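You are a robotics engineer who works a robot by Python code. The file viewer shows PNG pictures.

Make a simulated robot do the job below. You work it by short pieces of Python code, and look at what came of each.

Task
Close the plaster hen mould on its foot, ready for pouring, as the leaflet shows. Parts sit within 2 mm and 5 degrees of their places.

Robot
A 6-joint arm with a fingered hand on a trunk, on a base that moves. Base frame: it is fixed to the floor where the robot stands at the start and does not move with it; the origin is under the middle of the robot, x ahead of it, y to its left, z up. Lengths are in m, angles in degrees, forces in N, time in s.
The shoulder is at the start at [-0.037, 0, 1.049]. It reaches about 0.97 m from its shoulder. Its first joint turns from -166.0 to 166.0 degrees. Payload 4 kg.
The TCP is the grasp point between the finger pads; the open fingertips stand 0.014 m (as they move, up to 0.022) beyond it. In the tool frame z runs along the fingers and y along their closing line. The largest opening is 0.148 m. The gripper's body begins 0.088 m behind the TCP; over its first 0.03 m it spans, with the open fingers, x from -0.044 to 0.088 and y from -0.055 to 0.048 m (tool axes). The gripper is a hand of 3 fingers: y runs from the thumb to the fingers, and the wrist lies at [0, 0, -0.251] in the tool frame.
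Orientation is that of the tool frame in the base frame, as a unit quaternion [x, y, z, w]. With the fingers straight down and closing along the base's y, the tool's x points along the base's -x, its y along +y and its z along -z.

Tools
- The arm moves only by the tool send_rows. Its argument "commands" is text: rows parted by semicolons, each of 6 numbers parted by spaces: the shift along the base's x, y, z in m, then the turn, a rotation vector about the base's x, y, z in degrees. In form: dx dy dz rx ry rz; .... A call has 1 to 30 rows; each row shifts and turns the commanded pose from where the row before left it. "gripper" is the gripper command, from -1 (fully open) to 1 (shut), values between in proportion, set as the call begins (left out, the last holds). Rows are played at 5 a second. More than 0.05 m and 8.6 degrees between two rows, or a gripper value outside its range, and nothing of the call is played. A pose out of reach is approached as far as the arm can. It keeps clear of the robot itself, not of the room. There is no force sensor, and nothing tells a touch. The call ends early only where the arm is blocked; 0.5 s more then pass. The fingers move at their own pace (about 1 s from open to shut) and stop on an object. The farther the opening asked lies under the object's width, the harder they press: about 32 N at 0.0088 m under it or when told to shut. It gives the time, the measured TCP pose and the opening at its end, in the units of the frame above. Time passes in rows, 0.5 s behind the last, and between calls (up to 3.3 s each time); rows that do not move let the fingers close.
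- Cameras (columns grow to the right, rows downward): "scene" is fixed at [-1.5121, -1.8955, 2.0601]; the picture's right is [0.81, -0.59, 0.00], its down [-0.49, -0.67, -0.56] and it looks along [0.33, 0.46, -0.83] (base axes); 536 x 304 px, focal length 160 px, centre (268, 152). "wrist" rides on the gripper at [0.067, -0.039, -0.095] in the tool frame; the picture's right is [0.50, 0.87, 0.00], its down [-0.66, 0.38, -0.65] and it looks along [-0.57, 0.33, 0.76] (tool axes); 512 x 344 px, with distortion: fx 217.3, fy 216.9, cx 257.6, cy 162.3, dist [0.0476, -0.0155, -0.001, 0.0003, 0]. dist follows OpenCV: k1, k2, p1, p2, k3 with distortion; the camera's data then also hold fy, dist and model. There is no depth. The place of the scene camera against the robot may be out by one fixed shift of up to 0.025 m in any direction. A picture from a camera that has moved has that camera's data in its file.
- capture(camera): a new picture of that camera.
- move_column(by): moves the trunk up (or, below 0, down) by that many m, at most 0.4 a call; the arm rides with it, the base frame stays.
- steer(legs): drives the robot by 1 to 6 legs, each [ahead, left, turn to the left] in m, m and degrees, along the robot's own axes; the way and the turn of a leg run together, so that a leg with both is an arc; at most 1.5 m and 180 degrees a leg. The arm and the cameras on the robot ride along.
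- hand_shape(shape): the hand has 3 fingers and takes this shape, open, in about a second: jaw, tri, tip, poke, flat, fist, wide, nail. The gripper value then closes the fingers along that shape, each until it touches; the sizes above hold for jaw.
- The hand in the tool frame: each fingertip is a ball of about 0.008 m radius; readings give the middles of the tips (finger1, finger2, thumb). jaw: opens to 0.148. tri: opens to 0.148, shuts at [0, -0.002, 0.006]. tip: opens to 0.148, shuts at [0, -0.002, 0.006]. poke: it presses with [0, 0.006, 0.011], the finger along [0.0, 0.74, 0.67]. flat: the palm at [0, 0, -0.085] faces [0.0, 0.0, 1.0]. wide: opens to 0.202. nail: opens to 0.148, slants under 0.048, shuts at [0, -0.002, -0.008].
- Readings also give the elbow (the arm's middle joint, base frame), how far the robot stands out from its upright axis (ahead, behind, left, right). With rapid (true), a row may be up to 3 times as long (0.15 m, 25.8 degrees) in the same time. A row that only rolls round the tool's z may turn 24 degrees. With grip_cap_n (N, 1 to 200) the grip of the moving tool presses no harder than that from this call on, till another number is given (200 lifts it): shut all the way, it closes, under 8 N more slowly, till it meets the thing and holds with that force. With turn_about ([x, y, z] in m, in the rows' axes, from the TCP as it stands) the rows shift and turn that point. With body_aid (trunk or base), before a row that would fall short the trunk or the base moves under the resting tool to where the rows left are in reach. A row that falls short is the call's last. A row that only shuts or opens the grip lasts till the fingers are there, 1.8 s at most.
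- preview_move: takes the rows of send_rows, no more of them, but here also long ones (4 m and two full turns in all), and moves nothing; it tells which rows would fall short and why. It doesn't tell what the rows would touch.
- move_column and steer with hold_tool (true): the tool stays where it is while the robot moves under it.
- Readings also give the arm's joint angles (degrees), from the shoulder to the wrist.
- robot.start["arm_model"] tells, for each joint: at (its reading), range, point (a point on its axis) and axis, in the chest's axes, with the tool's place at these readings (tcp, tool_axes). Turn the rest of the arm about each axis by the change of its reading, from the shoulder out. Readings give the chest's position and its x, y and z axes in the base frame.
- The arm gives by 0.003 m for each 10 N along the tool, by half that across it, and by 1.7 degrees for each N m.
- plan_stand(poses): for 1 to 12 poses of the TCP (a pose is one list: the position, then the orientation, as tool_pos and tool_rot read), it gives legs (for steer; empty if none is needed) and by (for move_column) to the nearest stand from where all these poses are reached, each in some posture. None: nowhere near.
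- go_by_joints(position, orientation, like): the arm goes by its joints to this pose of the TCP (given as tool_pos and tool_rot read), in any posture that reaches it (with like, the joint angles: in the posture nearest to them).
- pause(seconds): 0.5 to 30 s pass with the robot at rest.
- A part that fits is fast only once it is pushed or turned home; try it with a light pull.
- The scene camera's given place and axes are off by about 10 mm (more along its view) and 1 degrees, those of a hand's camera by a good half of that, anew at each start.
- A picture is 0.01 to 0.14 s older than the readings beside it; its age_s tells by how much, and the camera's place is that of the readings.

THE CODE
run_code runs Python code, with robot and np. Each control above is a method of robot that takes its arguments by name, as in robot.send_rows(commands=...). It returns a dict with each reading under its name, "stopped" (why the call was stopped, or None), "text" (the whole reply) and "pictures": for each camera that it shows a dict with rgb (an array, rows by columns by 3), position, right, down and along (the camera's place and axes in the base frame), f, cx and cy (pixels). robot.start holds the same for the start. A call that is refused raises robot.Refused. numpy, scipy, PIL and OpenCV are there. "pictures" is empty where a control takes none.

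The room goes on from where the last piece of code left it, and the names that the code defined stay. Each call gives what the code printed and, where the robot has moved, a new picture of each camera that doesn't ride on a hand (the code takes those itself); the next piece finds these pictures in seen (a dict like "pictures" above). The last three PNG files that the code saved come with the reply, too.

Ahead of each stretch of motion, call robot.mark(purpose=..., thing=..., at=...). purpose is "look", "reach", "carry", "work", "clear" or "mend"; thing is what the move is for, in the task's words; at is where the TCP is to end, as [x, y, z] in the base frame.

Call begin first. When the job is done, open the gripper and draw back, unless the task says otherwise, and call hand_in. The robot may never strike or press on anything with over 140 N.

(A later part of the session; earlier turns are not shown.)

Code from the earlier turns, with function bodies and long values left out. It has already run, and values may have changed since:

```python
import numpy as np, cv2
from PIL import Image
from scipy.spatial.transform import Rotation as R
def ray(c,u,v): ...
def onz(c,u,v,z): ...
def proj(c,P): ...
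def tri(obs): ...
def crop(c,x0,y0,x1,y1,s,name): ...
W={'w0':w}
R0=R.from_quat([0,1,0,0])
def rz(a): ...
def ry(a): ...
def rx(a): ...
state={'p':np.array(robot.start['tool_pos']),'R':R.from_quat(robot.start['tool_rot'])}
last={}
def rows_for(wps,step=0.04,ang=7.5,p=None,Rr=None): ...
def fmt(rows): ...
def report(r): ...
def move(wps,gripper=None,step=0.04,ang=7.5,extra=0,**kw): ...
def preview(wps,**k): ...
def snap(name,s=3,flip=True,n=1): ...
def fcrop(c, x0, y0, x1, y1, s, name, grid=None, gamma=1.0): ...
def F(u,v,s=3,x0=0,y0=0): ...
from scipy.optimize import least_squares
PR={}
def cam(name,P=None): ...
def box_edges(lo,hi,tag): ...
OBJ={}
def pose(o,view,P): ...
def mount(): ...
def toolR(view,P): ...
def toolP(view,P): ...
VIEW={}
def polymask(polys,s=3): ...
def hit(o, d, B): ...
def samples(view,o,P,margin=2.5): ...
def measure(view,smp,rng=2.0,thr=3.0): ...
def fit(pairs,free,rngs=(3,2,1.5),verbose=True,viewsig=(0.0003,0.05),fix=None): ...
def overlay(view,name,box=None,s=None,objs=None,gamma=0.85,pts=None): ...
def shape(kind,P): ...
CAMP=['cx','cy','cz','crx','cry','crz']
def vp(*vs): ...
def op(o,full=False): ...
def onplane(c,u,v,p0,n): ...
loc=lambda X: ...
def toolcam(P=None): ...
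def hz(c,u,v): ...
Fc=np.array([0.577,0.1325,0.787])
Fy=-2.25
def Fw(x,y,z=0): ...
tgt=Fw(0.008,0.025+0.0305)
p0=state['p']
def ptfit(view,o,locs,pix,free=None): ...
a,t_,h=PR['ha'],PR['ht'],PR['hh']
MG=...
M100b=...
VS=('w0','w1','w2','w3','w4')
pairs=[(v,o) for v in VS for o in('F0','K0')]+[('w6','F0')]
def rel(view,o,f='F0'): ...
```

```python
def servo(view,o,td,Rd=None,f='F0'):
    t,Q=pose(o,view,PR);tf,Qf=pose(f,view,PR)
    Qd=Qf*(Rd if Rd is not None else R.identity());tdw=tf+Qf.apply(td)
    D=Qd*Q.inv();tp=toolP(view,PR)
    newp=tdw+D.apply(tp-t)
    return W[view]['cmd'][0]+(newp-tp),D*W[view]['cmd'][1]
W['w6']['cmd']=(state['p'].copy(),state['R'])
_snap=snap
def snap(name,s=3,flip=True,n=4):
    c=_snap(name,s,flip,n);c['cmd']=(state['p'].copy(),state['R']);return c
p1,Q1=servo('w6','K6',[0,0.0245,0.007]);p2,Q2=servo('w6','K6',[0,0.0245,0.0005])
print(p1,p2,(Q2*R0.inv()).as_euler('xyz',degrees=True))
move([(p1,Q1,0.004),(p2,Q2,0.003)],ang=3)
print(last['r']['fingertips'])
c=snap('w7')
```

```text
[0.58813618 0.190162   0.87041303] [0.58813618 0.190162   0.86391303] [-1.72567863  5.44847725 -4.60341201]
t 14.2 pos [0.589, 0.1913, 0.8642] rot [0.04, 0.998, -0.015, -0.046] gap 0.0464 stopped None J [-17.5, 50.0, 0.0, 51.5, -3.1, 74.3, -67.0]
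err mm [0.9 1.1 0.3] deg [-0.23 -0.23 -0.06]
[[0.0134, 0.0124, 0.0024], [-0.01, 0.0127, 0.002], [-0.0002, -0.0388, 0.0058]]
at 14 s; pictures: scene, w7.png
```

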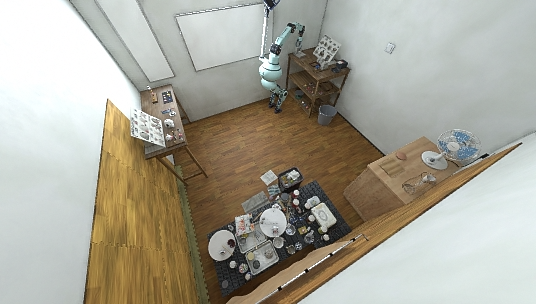

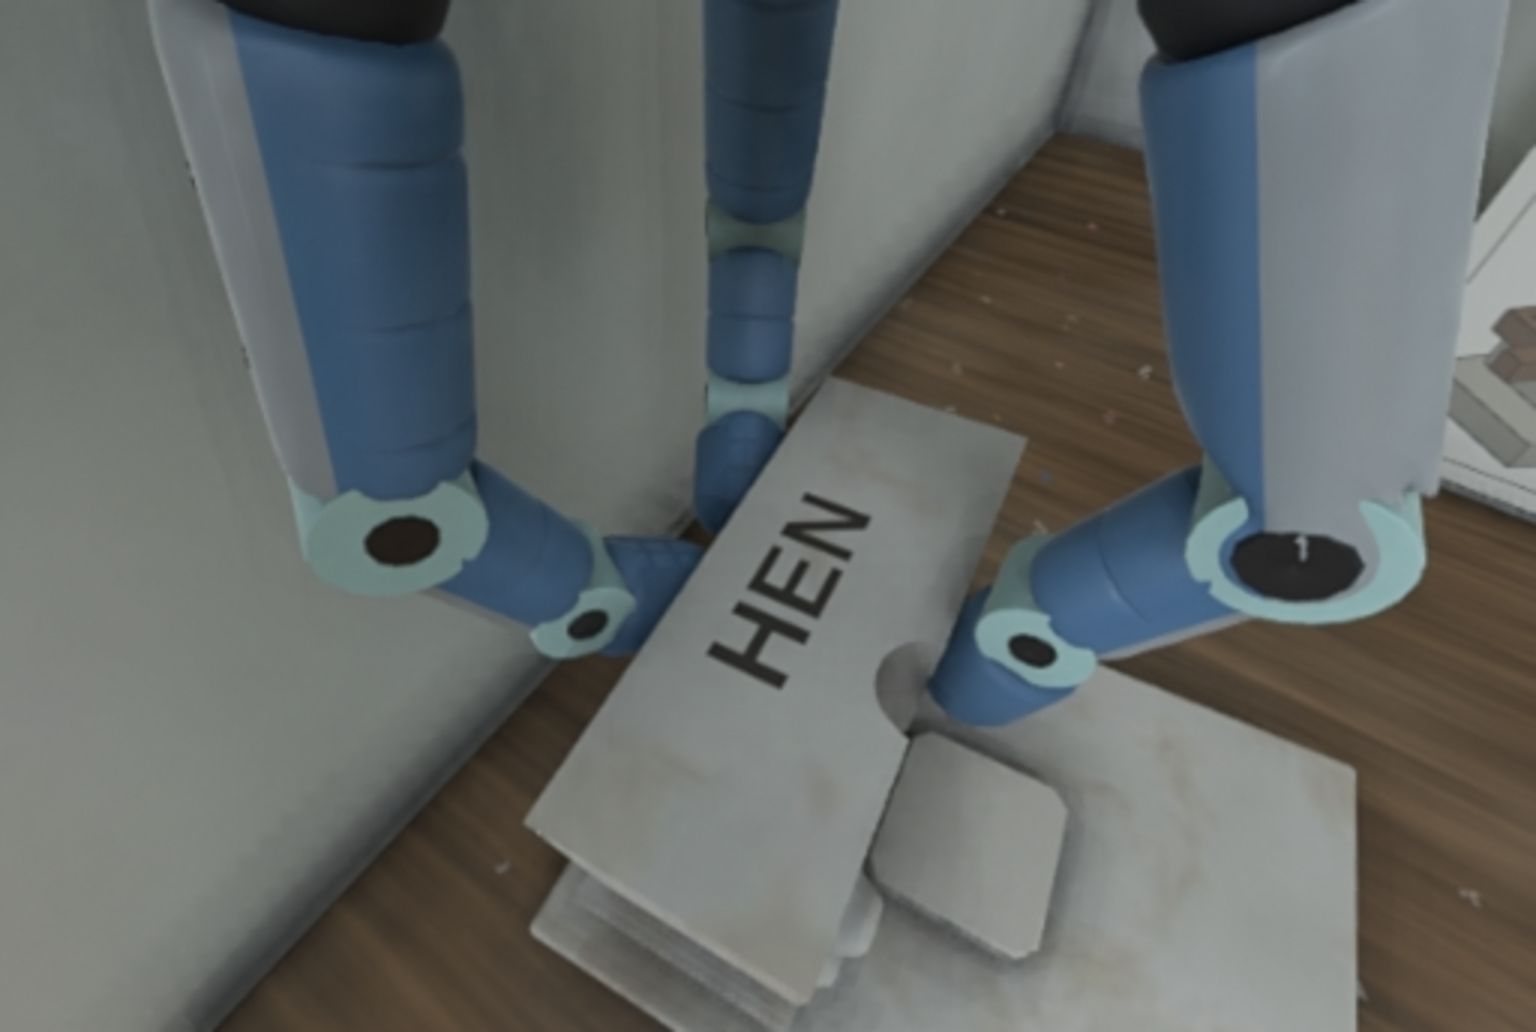

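```python
VIEW['w7']=dict(objs=['F0','K6'],mask=MG,skip={'F0':['f:x-z-','b:y+z+']},only={'K6':['u:x-z+','u:x+z+','u:y-z+','u:y+z+']})
fit([('w7','F0')],vp('w7'),rngs=(4,2,1.5),viewsig=(0.001,0.15))
print({k:round(float(PR[k]),4) for k in vp('w7')})
fit([('w7','K6')],op('K6',True),rngs=(1.5,))
rel('w7','K6')
VIEW['w7']['only']={}
overlay('w7','a.png',box=(165,230,370,344),s=7)
def enh(view,box,s,name,lo=None,hi=None):
    x0,y0,x1,y1=box;im=W[view]['rgb'][::-1,::-1][y0:y1,x0:x1].astype(float)
    lo=np.percentile(im,8) if lo is None else lo;hi=np.percentile(im,99.5) if hi is None else hi
    Image.fromarray((np.clip((im-lo)/(hi-lo),0,1)*255).astype(np.uint8)).resize(((x1-x0)*s,(y1-y0)*s),Image.BICUBIC).save(name)
enh('w7',(165,230,370,344),7,'b.png',70,170)
```

```text
('w7', 'F0') n 175 mad 0.08 
{'w7_x': 0.0006, 'w7_y': -0.0003, 'w7_z': -0.0014, 'w7_rx': -0.0603, 'w7_ry': -0.0009, 'w7_rz': -0.0273}
K6_x=-0.0015(0.0003) K6_y=-0.0328(0.0007) K6_z=-0.0788(0.0002) K6_rx=1.3950(0.4460) K6_ry=-5.5778(0.1693) K6_rz=2.2685(0.0762)
('w7', 'K6') n 174 mad 0.11 
K6 in F0 [ 0.9 22.6  0.2] [-0.32 -0.31 -0.14]
a.png w7 [165, 230, 370, 344] 7
at 14 s; pictures: a.png, b.png
```

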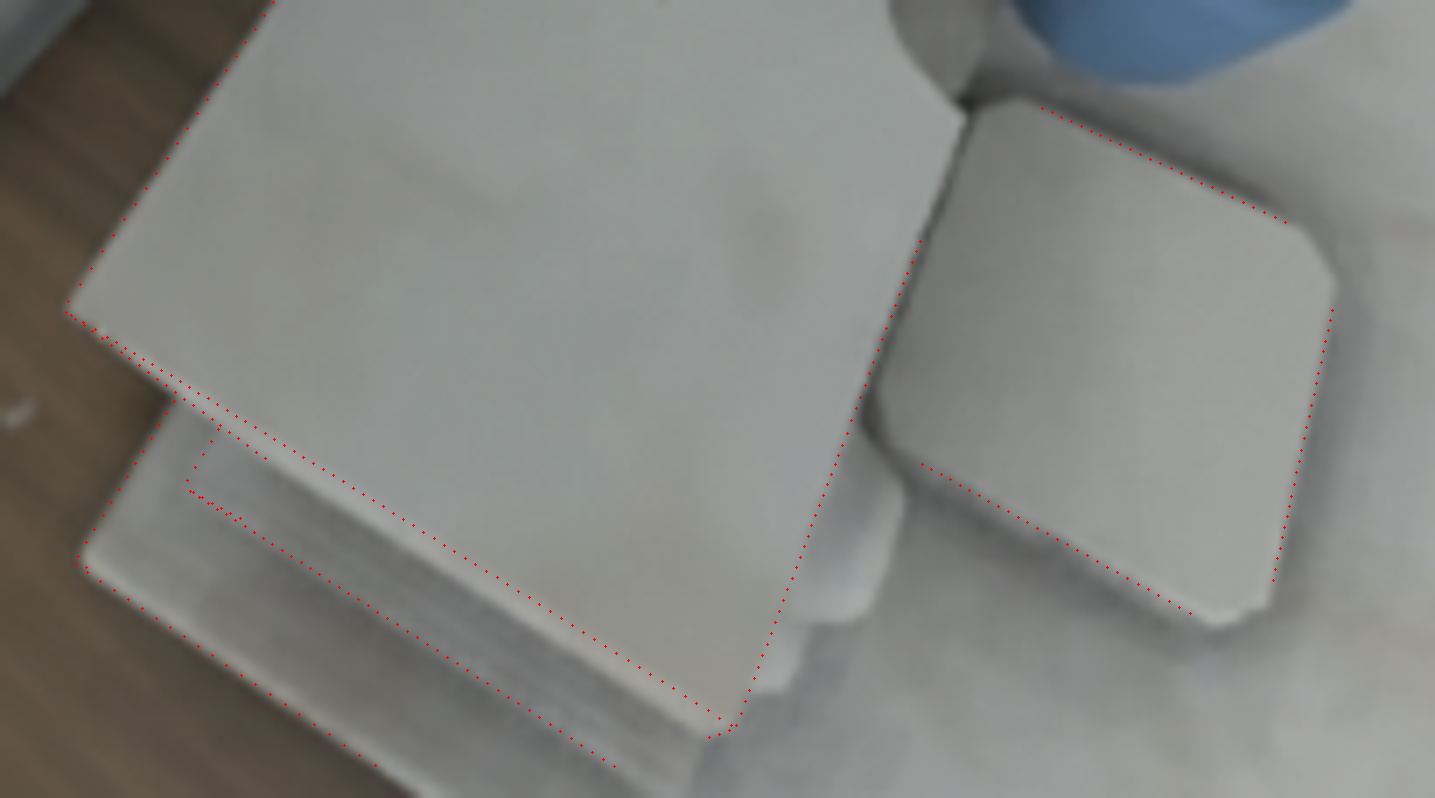

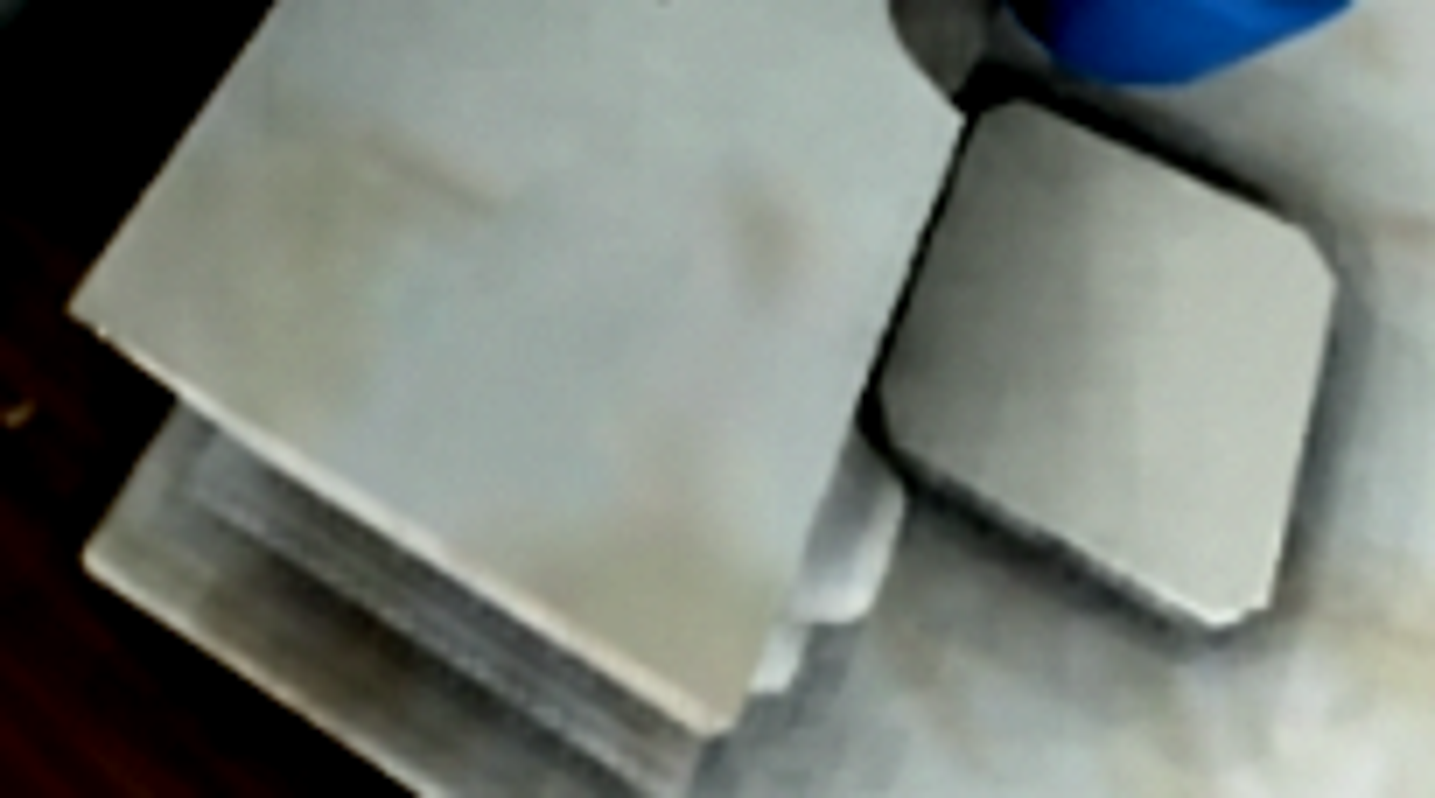

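```python
p1,Q1=servo('w7','K6',[0,0.0205,0.0]);p2,Q2=servo('w7','K6',[0,0.000,0.0])
robot.mark(purpose='carry',thing='first hen mould half, slid onto the boss of the foot',at=p2.tolist())
move([(p1,Q1,0.004),(p2,Q2,0.0035)],ang=3)
print(last['r']['fingertips'])
c=snap('w8')
VIEW['w8']=dict(objs=['F0','K6'],mask=MG,skip={'F0':['f:x-z-','b:y+z+']},only={'K6':['u:x-z+','u:x+z+','u:y-z+','u:y+z+']})
fit([('w8','F0')],vp('w8'),rngs=(4,2,1.5),viewsig=(0.001,0.15))
print({k:round(float(PR[k]),4) for k in vp('w8')})
fit([('w8','K6')],op('K6',True),rngs=(3,1.5,))
rel('w8','K6')
overlay('w8','a.png')
```

```text
t 15.9 pos [0.5871, 0.1684, 0.8639] rot [0.04, 0.998, -0.012, -0.049] gap 0.0464 stopped None J [-15.5, 48.6, 0.0, 54.2, -2.5, 73.2, -69.2]
err mm [0.4 1.2 0. ] deg [-0.21 -0.2  -0.22]
[[0.0134, 0.0124, 0.0024], [-0.01, 0.0127, 0.002], [-0.0002, -0.0388, 0.0058]]

('w8', 'F0') n 181 mad 0.08 
{'w8_x': -0.0003, 'w8_y': 0.001, 'w8_z': 0.0002, 'w8_rx': 0.06, 'w8_ry': 0.0344, 'w8_rz': 0.0116}
K6_x=-0.0011(0.0003) K6_y=-0.0331(0.0007) K6_z=-0.0786(0.0002) K6_rx=1.2007(0.4528) K6_ry=-6.4248(0.1927) K6_rz=2.2903(0.0727)
('w8', 'K6') n 193 mad 0.09 
K6 in F0 [1.  0.5 0.2] [-0.25 -0.71 -0.09]
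a.png w8 [140, 112, 432, 344] 4
at 16 s; pictures: scene, w8.png, a.png
```

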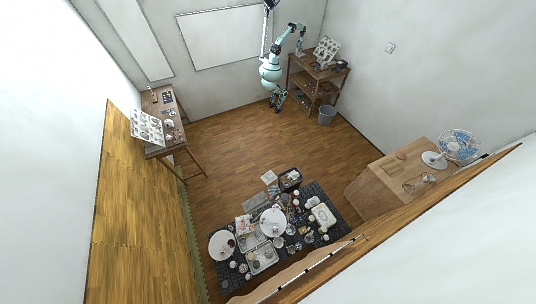

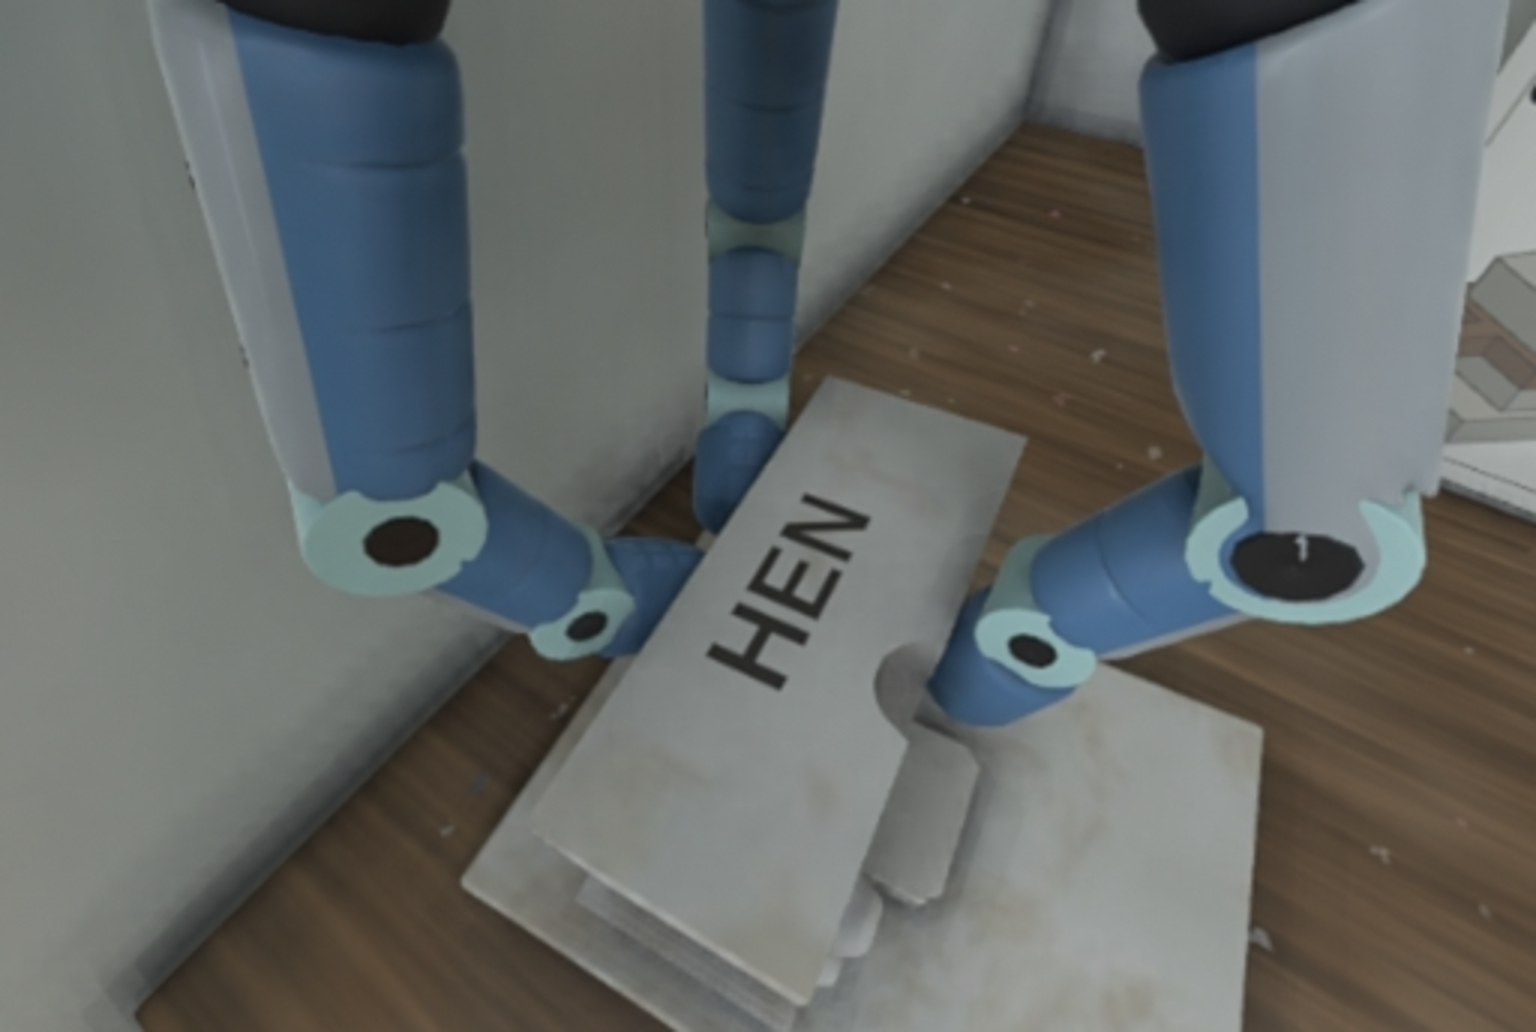

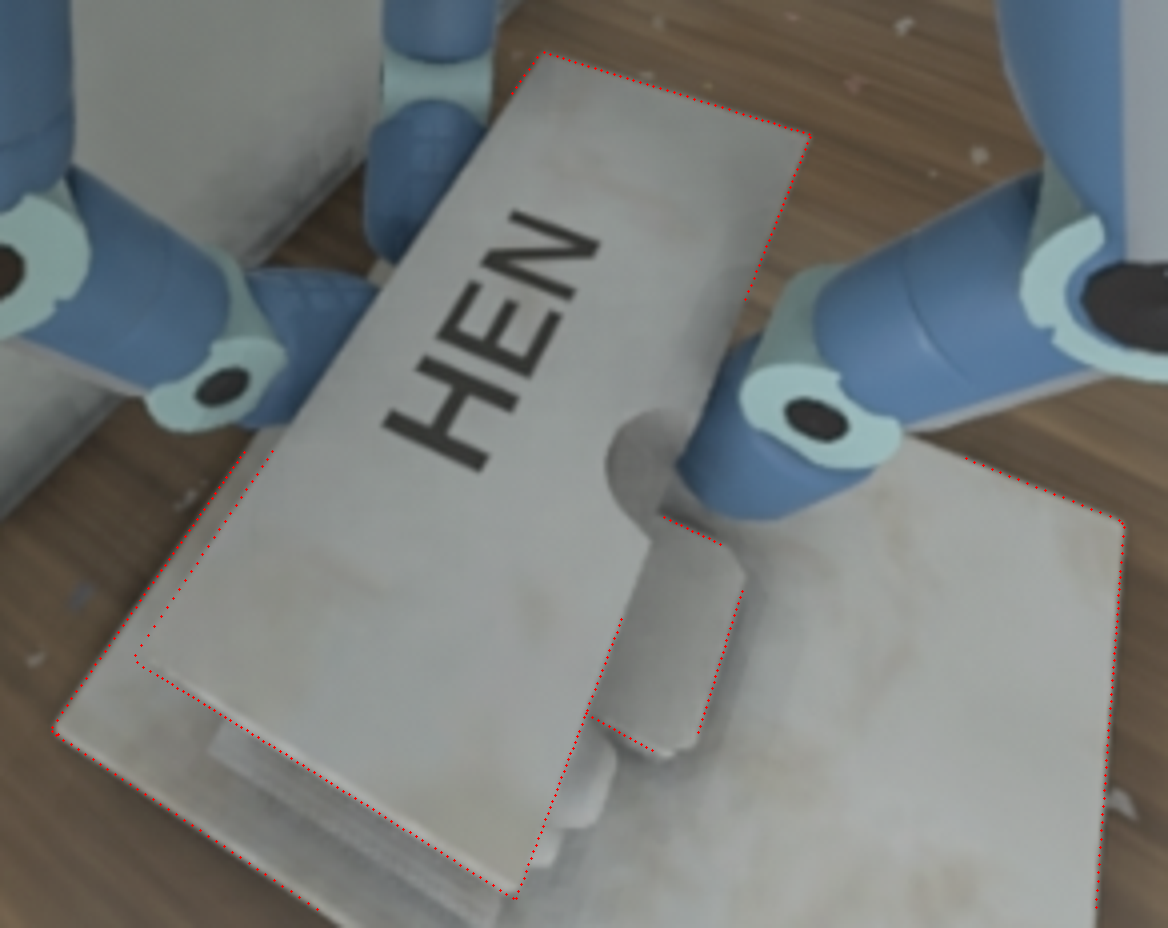

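```python
PR.update(K6_x=-0.0015,K6_y=-0.0328,K6_z=-0.0788,K6_rx=1.395,K6_ry=-5.578,K6_rz=2.27)
rel('w8','K6')
pp=state['p']+rz(Fy).apply([-0.0002,-0.0014,-0.0018])
move([(pp,state['R'],0.0012)])
print(last['r']['fingertips'])
c=snap('w9')
VIEW['w9']=dict(objs=['F0','K6'],mask=MG,skip={'F0':['f:x-z-','b:y+z+']},only={'K6':['u:x-z+','u:x+z+','u:y-z+','u:y+z+']})
fit([('w9','F0')],vp('w9'),rngs=(4,2,1.5),viewsig=(0.001,0.15))
print({k:round(float(PR[k]),4) for k in vp('w9')})
rel('w9','K6')
d=np.abs(W['w9']['rgb'].astype(int)-W['w8']['rgb'].astype(int))[::-1,::-1]
Image.fromarray(np.clip(d*6,0,255).astype(np.uint8)).resize((1024,688)).save('a.png')
```

```text
K6 in F0 [0.7 0.8 0.1] [-0.06  0.14 -0.14]
t 16.4 pos [0.5871, 0.1683, 0.8638] rot [0.04, 0.998, -0.012, -0.049] gap 0.0464 stopped None J [-15.4, 48.4, 0.0, 54.5, -2.5, 73.0, -69.2]
err mm [0.6 2.5 1.7] deg [-0.21 -0.2  -0.22]
[[0.0134, 0.0124, 0.0024], [-0.01, 0.0127, 0.002], [-0.0002, -0.0388, 0.0058]]

('w9', 'F0') n 183 mad 0.07 
{'w9_x': -0.0002, 'w9_y': 0.0008, 'w9_z': -0.0004, 'w9_rx': 0.0457, 'w9_ry': 0.016, 'w9_rz': -0.0086}
K6 in F0 [ 0.2 -0.2  0.1] [-0.04  0.13 -0.14]
at 16 s; pictures: scene, w9.png, a.png
```

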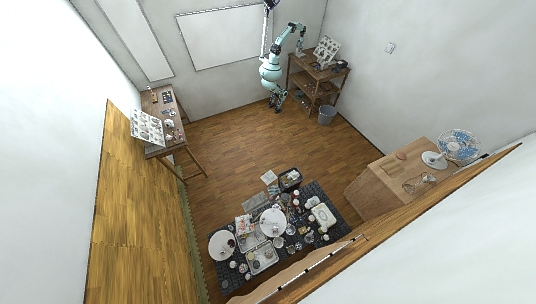

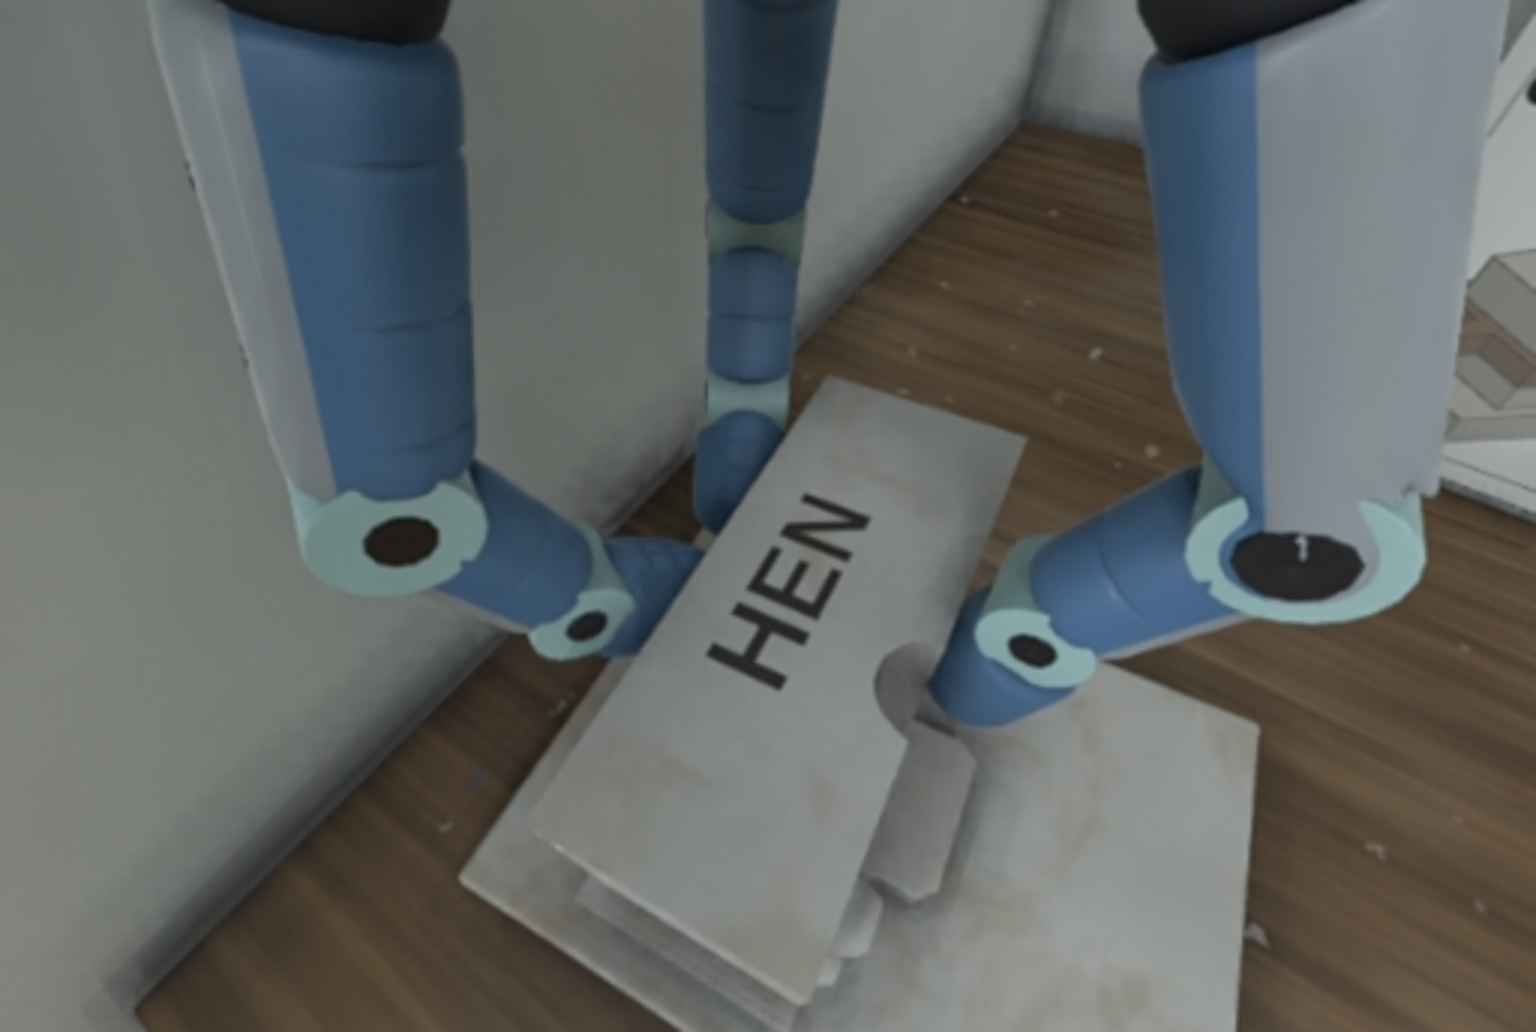

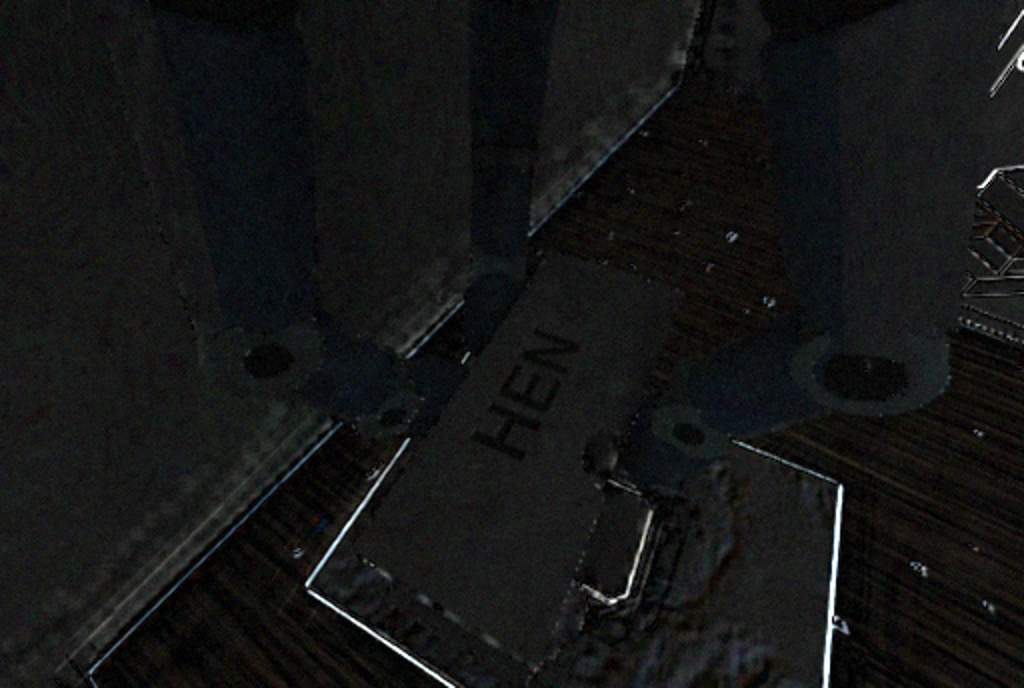

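```python
robot.mark(purpose='clear',thing='first hen mould half',at=(state['p']+[0,-0.01,0.07]).tolist())
r=robot.send_rows(commands='0 0 0 0 0 0',gripper=-0.35);report(r);print(r['fingertips'])
c=snap('w10')
```

```text
t 17.6 pos [0.5874, 0.1666, 0.8626] rot [0.041, 0.998, -0.013, -0.051] gap 0.0976 stopped None J [-15.4, 48.5, 0.0, 54.7, -2.6, 72.8, -69.2]
[[0.0502, 0.0289, 0.0062], [-0.0492, 0.0298, 0.006], [0.0, -0.0577, 0.0061]]
at 18 s; pictures: scene, w10.png
```

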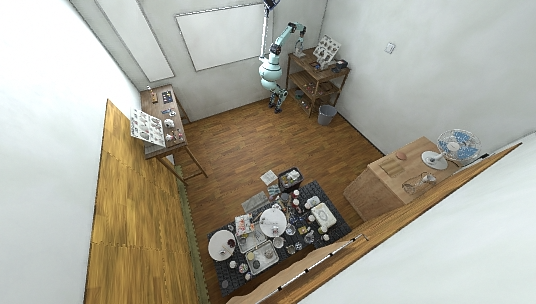

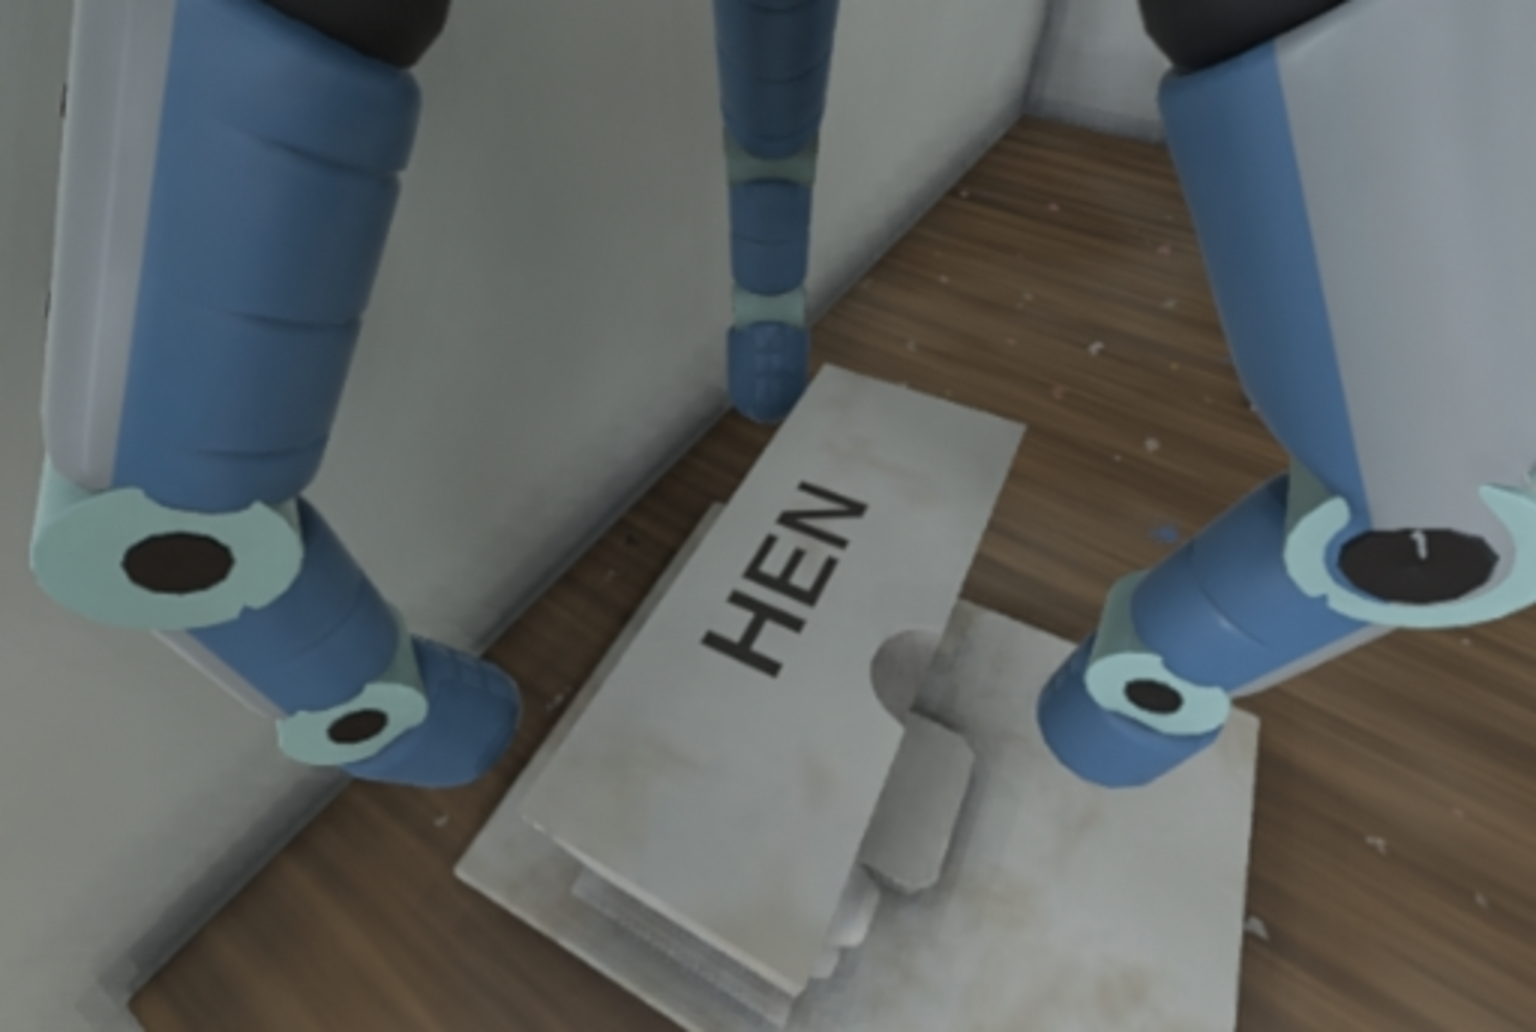

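```python
p0=state['p']
move([(p0+[0,0,0.03],state['R'],0.015),(p0+[-0.003,-0.02,0.055],rz(-7)*ry(3)*R0,0.035),(np.array([0.575,0.07,0.935]),rz(-12)*R0,0.04)])
c=snap('w11')
```

```text
t 19.1 pos [0.5763, 0.0682, 0.9359] rot [0.103, 0.995, -0.001, -0.001] gap 0.0977 stopped None J [-6.8, 33.5, 0.0, 70.3, -1.4, 66.0, -70.9]
err mm [ 1.3 -1.8  0.9] deg [-0.1   0.13  0.18]
at 19 s; pictures: scene, w11.png
```

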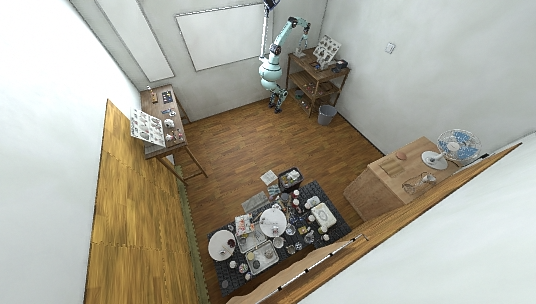

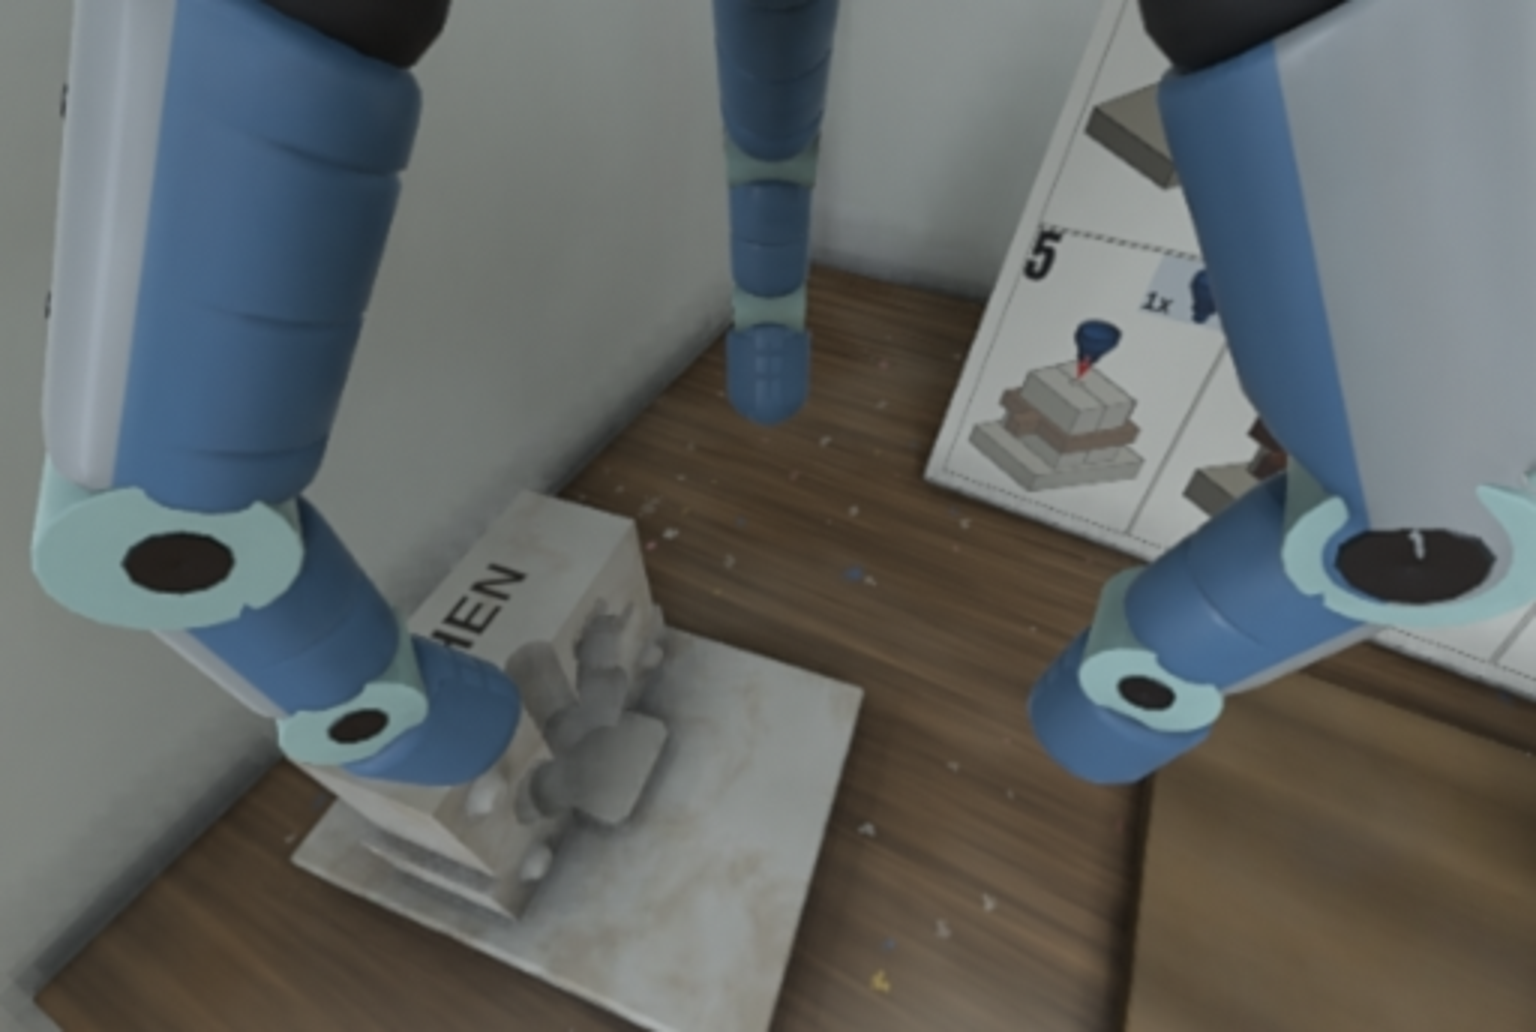

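```python
M100c=polymask([[(45,0),(450,0),(425,130),(305,490),(420,630),(515,680),(522,720),(480,790),(340,780),(275,745),(150,630),(30,575)],[(712,0),(840,0),(812,420),(770,440),(728,410)],[(1140,0),(1536,0),(1536,600),(1390,640),(1240,730),(1130,790),(1070,780),(1027,715),(1100,580),(1280,470),(1230,380),(1158,90)]])
OBJ['K1']=('K',None)
PR.update(K1_x=PR['F0_x'],K1_y=PR['F0_y'],K1_z=PR['F0_z'],K1_rz=PR['F0_rz'])
VIEW['w11']=dict(objs=['F0','K1'],mask=M100c,skip={'F0':['f:x-z-','b:y+z+'],'K1':['l:y-z-','l:x-z+','l:x-z-','u:x-z+']})
VIEW['w10']=dict(objs=['F0','K1'],mask=M100c,skip={'F0':['f:x-z-','b:y+z+']},only={'K1':['u:x+z+','u:y-z+','u:y+z+']})
def fixK(P): P['K1_z']=P['F0_z']
fit([('w11','F0'),('w10','F0')],vp('w11','w10'),rngs=(4,2,1.5),viewsig=(0.001,0.15))
fit([(v,o) for v in('w10','w11') for o in('F0','K1')],vp('w11','w10')+['K1_x','K1_y','K1_rz','hh'],rngs=(2,1.5),viewsig=(0.001,0.15))
print({k:round(float(PR[k]),4) for k in vp('w10','w11')})
rel('w11','K1');overlay('w11','a.png')
robot.mark(purpose='reach',thing='second hen mould half (with sockets)',at=[0.59,-0.41,0.847])
move([(np.array([0.55,-0.17,0.975]),rz(-100)*R0)],ang=8.4)
c=snap('w12')
```

```text
('w11', 'F0') n 272 mad 0.16 b:x-z+ -0.6 f:x-y+ -0.9
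('w10', 'F0') n 218 mad 0.07 
K1_x=0.5765(0.0001) K1_y=0.1348(0.0002) K1_rz=-2.2974(0.0832) hh=0.0854(0.0002)
('w10', 'F0') n 219 mad 0.07 
('w10', 'K1') n 179 mad 0.08 
('w11', 'F0') n 272 mad 0.17 b:x+z+ -0.4 b:x-z+ -0.5 f:x-y+ -0.9
('w11', 'K1') n 134 mad 0.12 
{'w10_x': 0.0017, 'w10_y': -0.0001, 'w10_z': -0.0005, 'w10_rx': -0.0558, 'w10_ry': -0.0215, 'w10_rz': 0.0481, 'w11_x': 0.0011, 'w11_y': 0.0007, 'w11_z': -0.0001, 'w11_rx': 0.0951, 'w11_ry': -0.0616, 'w11_rz': -0.1101}
K1 in F0 [0.9 0.1 0. ] [ 0.    0.   -0.13]
a.png w11 [83, 150, 299, 344] 5
t 21.7 pos [0.5485, -0.1697, 0.9759] rot [0.767, 0.642, -0.002, -0.001] gap 0.0977 stopped None J [17.2, 30.8, 0.0, 69.1, 3.1, 70.5, -7.9]
err mm [-1.5  0.3  0.9] deg [-0.06  0.25 -0.14]
at 22 s; pictures: scene, a.png, w12.png
```

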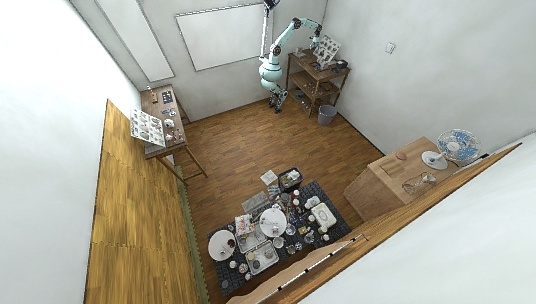

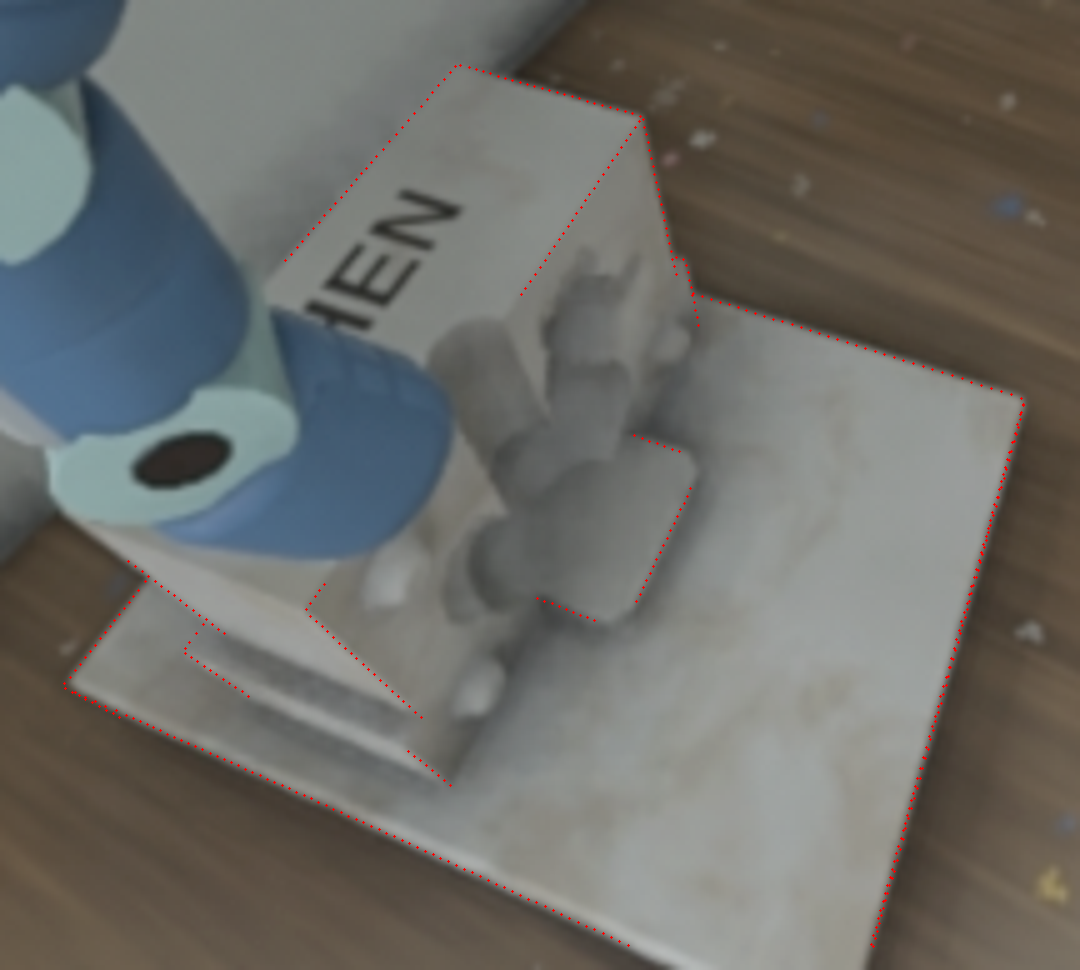

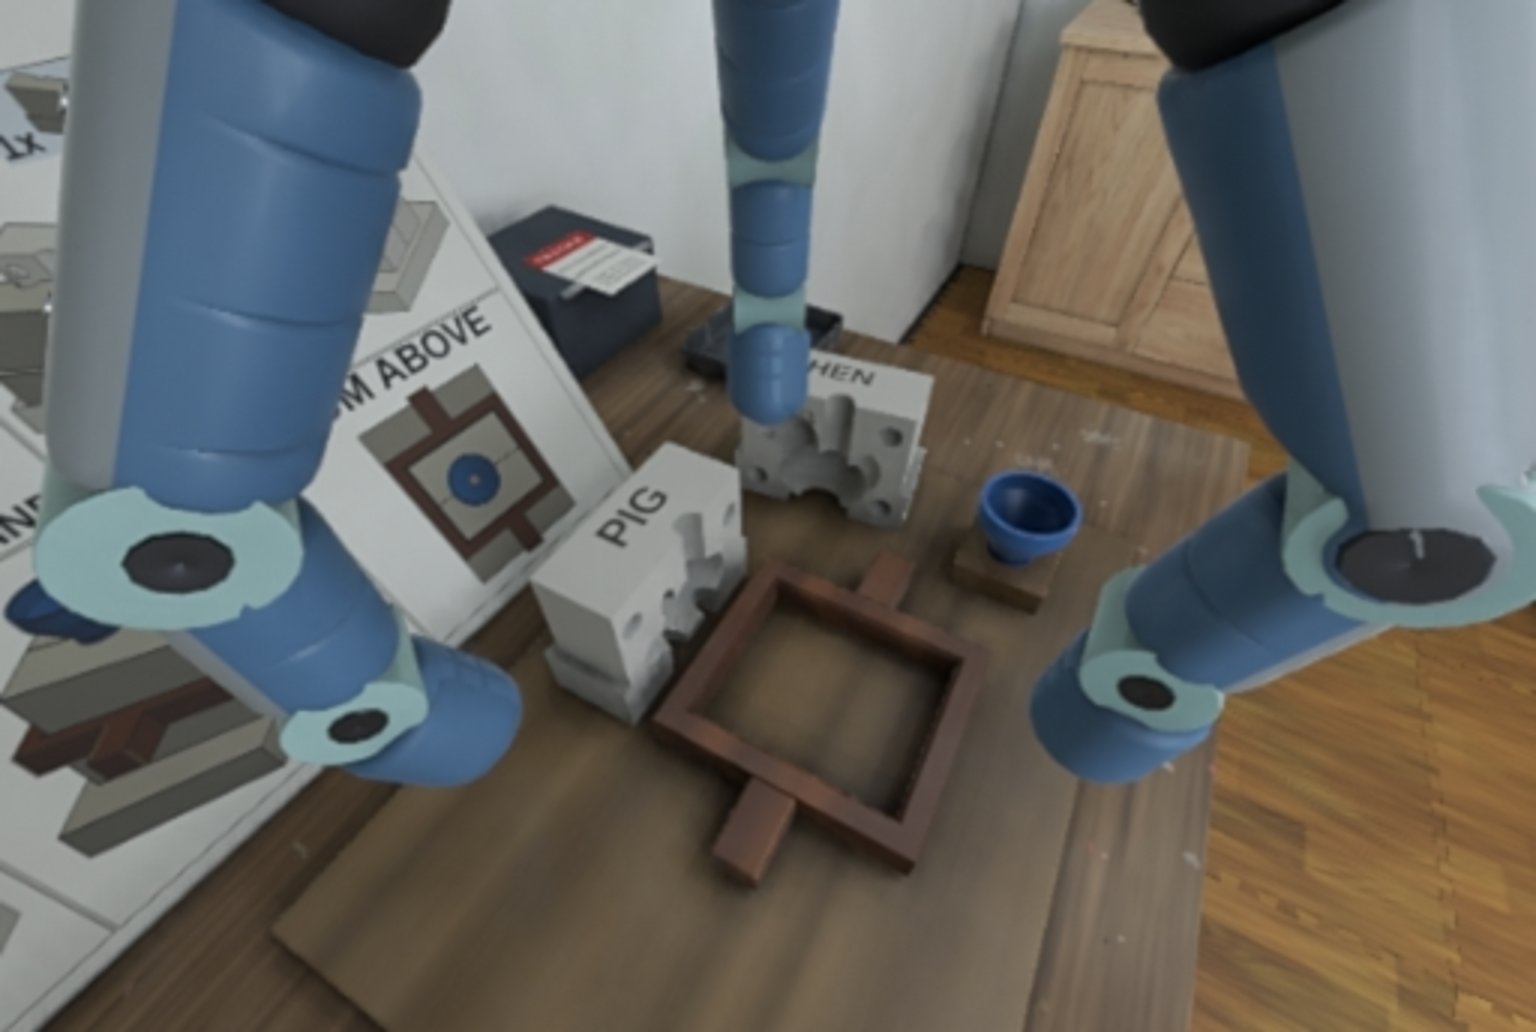

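```python
OBJ['S0']=('S',None);OBJ['R0']=('ring',None)
c12=cam('w12');zb=PR['K0_z']+0.0005
print('S',[onz(c12,*F(u,v),zb+0.0855).round(4) for u,v in[(935,376),(922,422),(805,349)]],[onz(c12,*F(u,v),zb).round(4) for u,v in[(903,528),(740,485)]])
for z in(0.787,0.789):
  print('ring',[onz(c12,*F(u,v),z).round(4) for u,v in[(773,559),(990,648),(915,862),(652,717)]],[onz(c12,*F(u,v),z).round(4) for u,v in[(779,579),(966,658),(899,822),(688,710)]],[onz(c12,*F(u,v),z).round(4) for u,v in[(712,853),(755,879),(885,551),(916,562)]])
print(tri([(c12,*F(652,717)),(cam('w2'),*F(843,763)),(cam('w1'),*F(866,884))]))
fcrop(W['w12'],235,105,375,215,10,'a.png',gamma=0.8);fcrop(W['w12'],205,175,345,305,8,'b.png',gamma=0.7)
```

```text
S [array([ 0.5373, -0.4203,  0.8542]), array([ 0.5366, -0.3775,  0.8542]), array([ 0.6138, -0.4215,  0.8542])] [array([ 0.5327, -0.3819,  0.7687]), array([ 0.642 , -0.3833,  0.7687])]
ring [array([ 0.5963, -0.3163,  0.787 ]), array([ 0.475 , -0.2985,  0.787 ]), array([ 0.4919, -0.1869,  0.787 ]), array([ 0.6184, -0.2073,  0.787 ])] [array([ 0.5886, -0.304 ,  0.787 ]), array([ 0.4855, -0.2886,  0.787 ]), array([ 0.501 , -0.1999,  0.787 ]), array([ 0.6041, -0.2161,  0.787 ])] [array([ 0.5697, -0.1624,  0.787 ]), array([ 0.5501, -0.1594,  0.787 ]), array([ 0.5383, -0.3435,  0.787 ]), array([ 0.5203, -0.3414,  0.787 ])]
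ring [array([ 0.5958, -0.3147,  0.789 ]), array([ 0.4754, -0.2971,  0.789 ]), array([ 0.4922, -0.1863,  0.789 ]), array([ 0.6178, -0.2065,  0.789 ])] [array([ 0.5882, -0.3025,  0.789 ]), array([ 0.4858, -0.2872,  0.789 ]), array([ 0.5011, -0.1991,  0.789 ]), array([ 0.6036, -0.2152,  0.789 ])] [array([ 0.5694, -0.162 ,  0.789 ]), array([ 0.5499, -0.1589,  0.789 ]), array([ 0.5383, -0.3417,  0.789 ]), array([ 0.5203, -0.3397,  0.789 ])]
(array([ 0.61696422, -0.20690144,  0.78532077]), [array([-1. , -1.1]), array([-0.3,  0.6]), array([-0.4,  1. ])])
at 22 s; pictures: a.png, b.png
```

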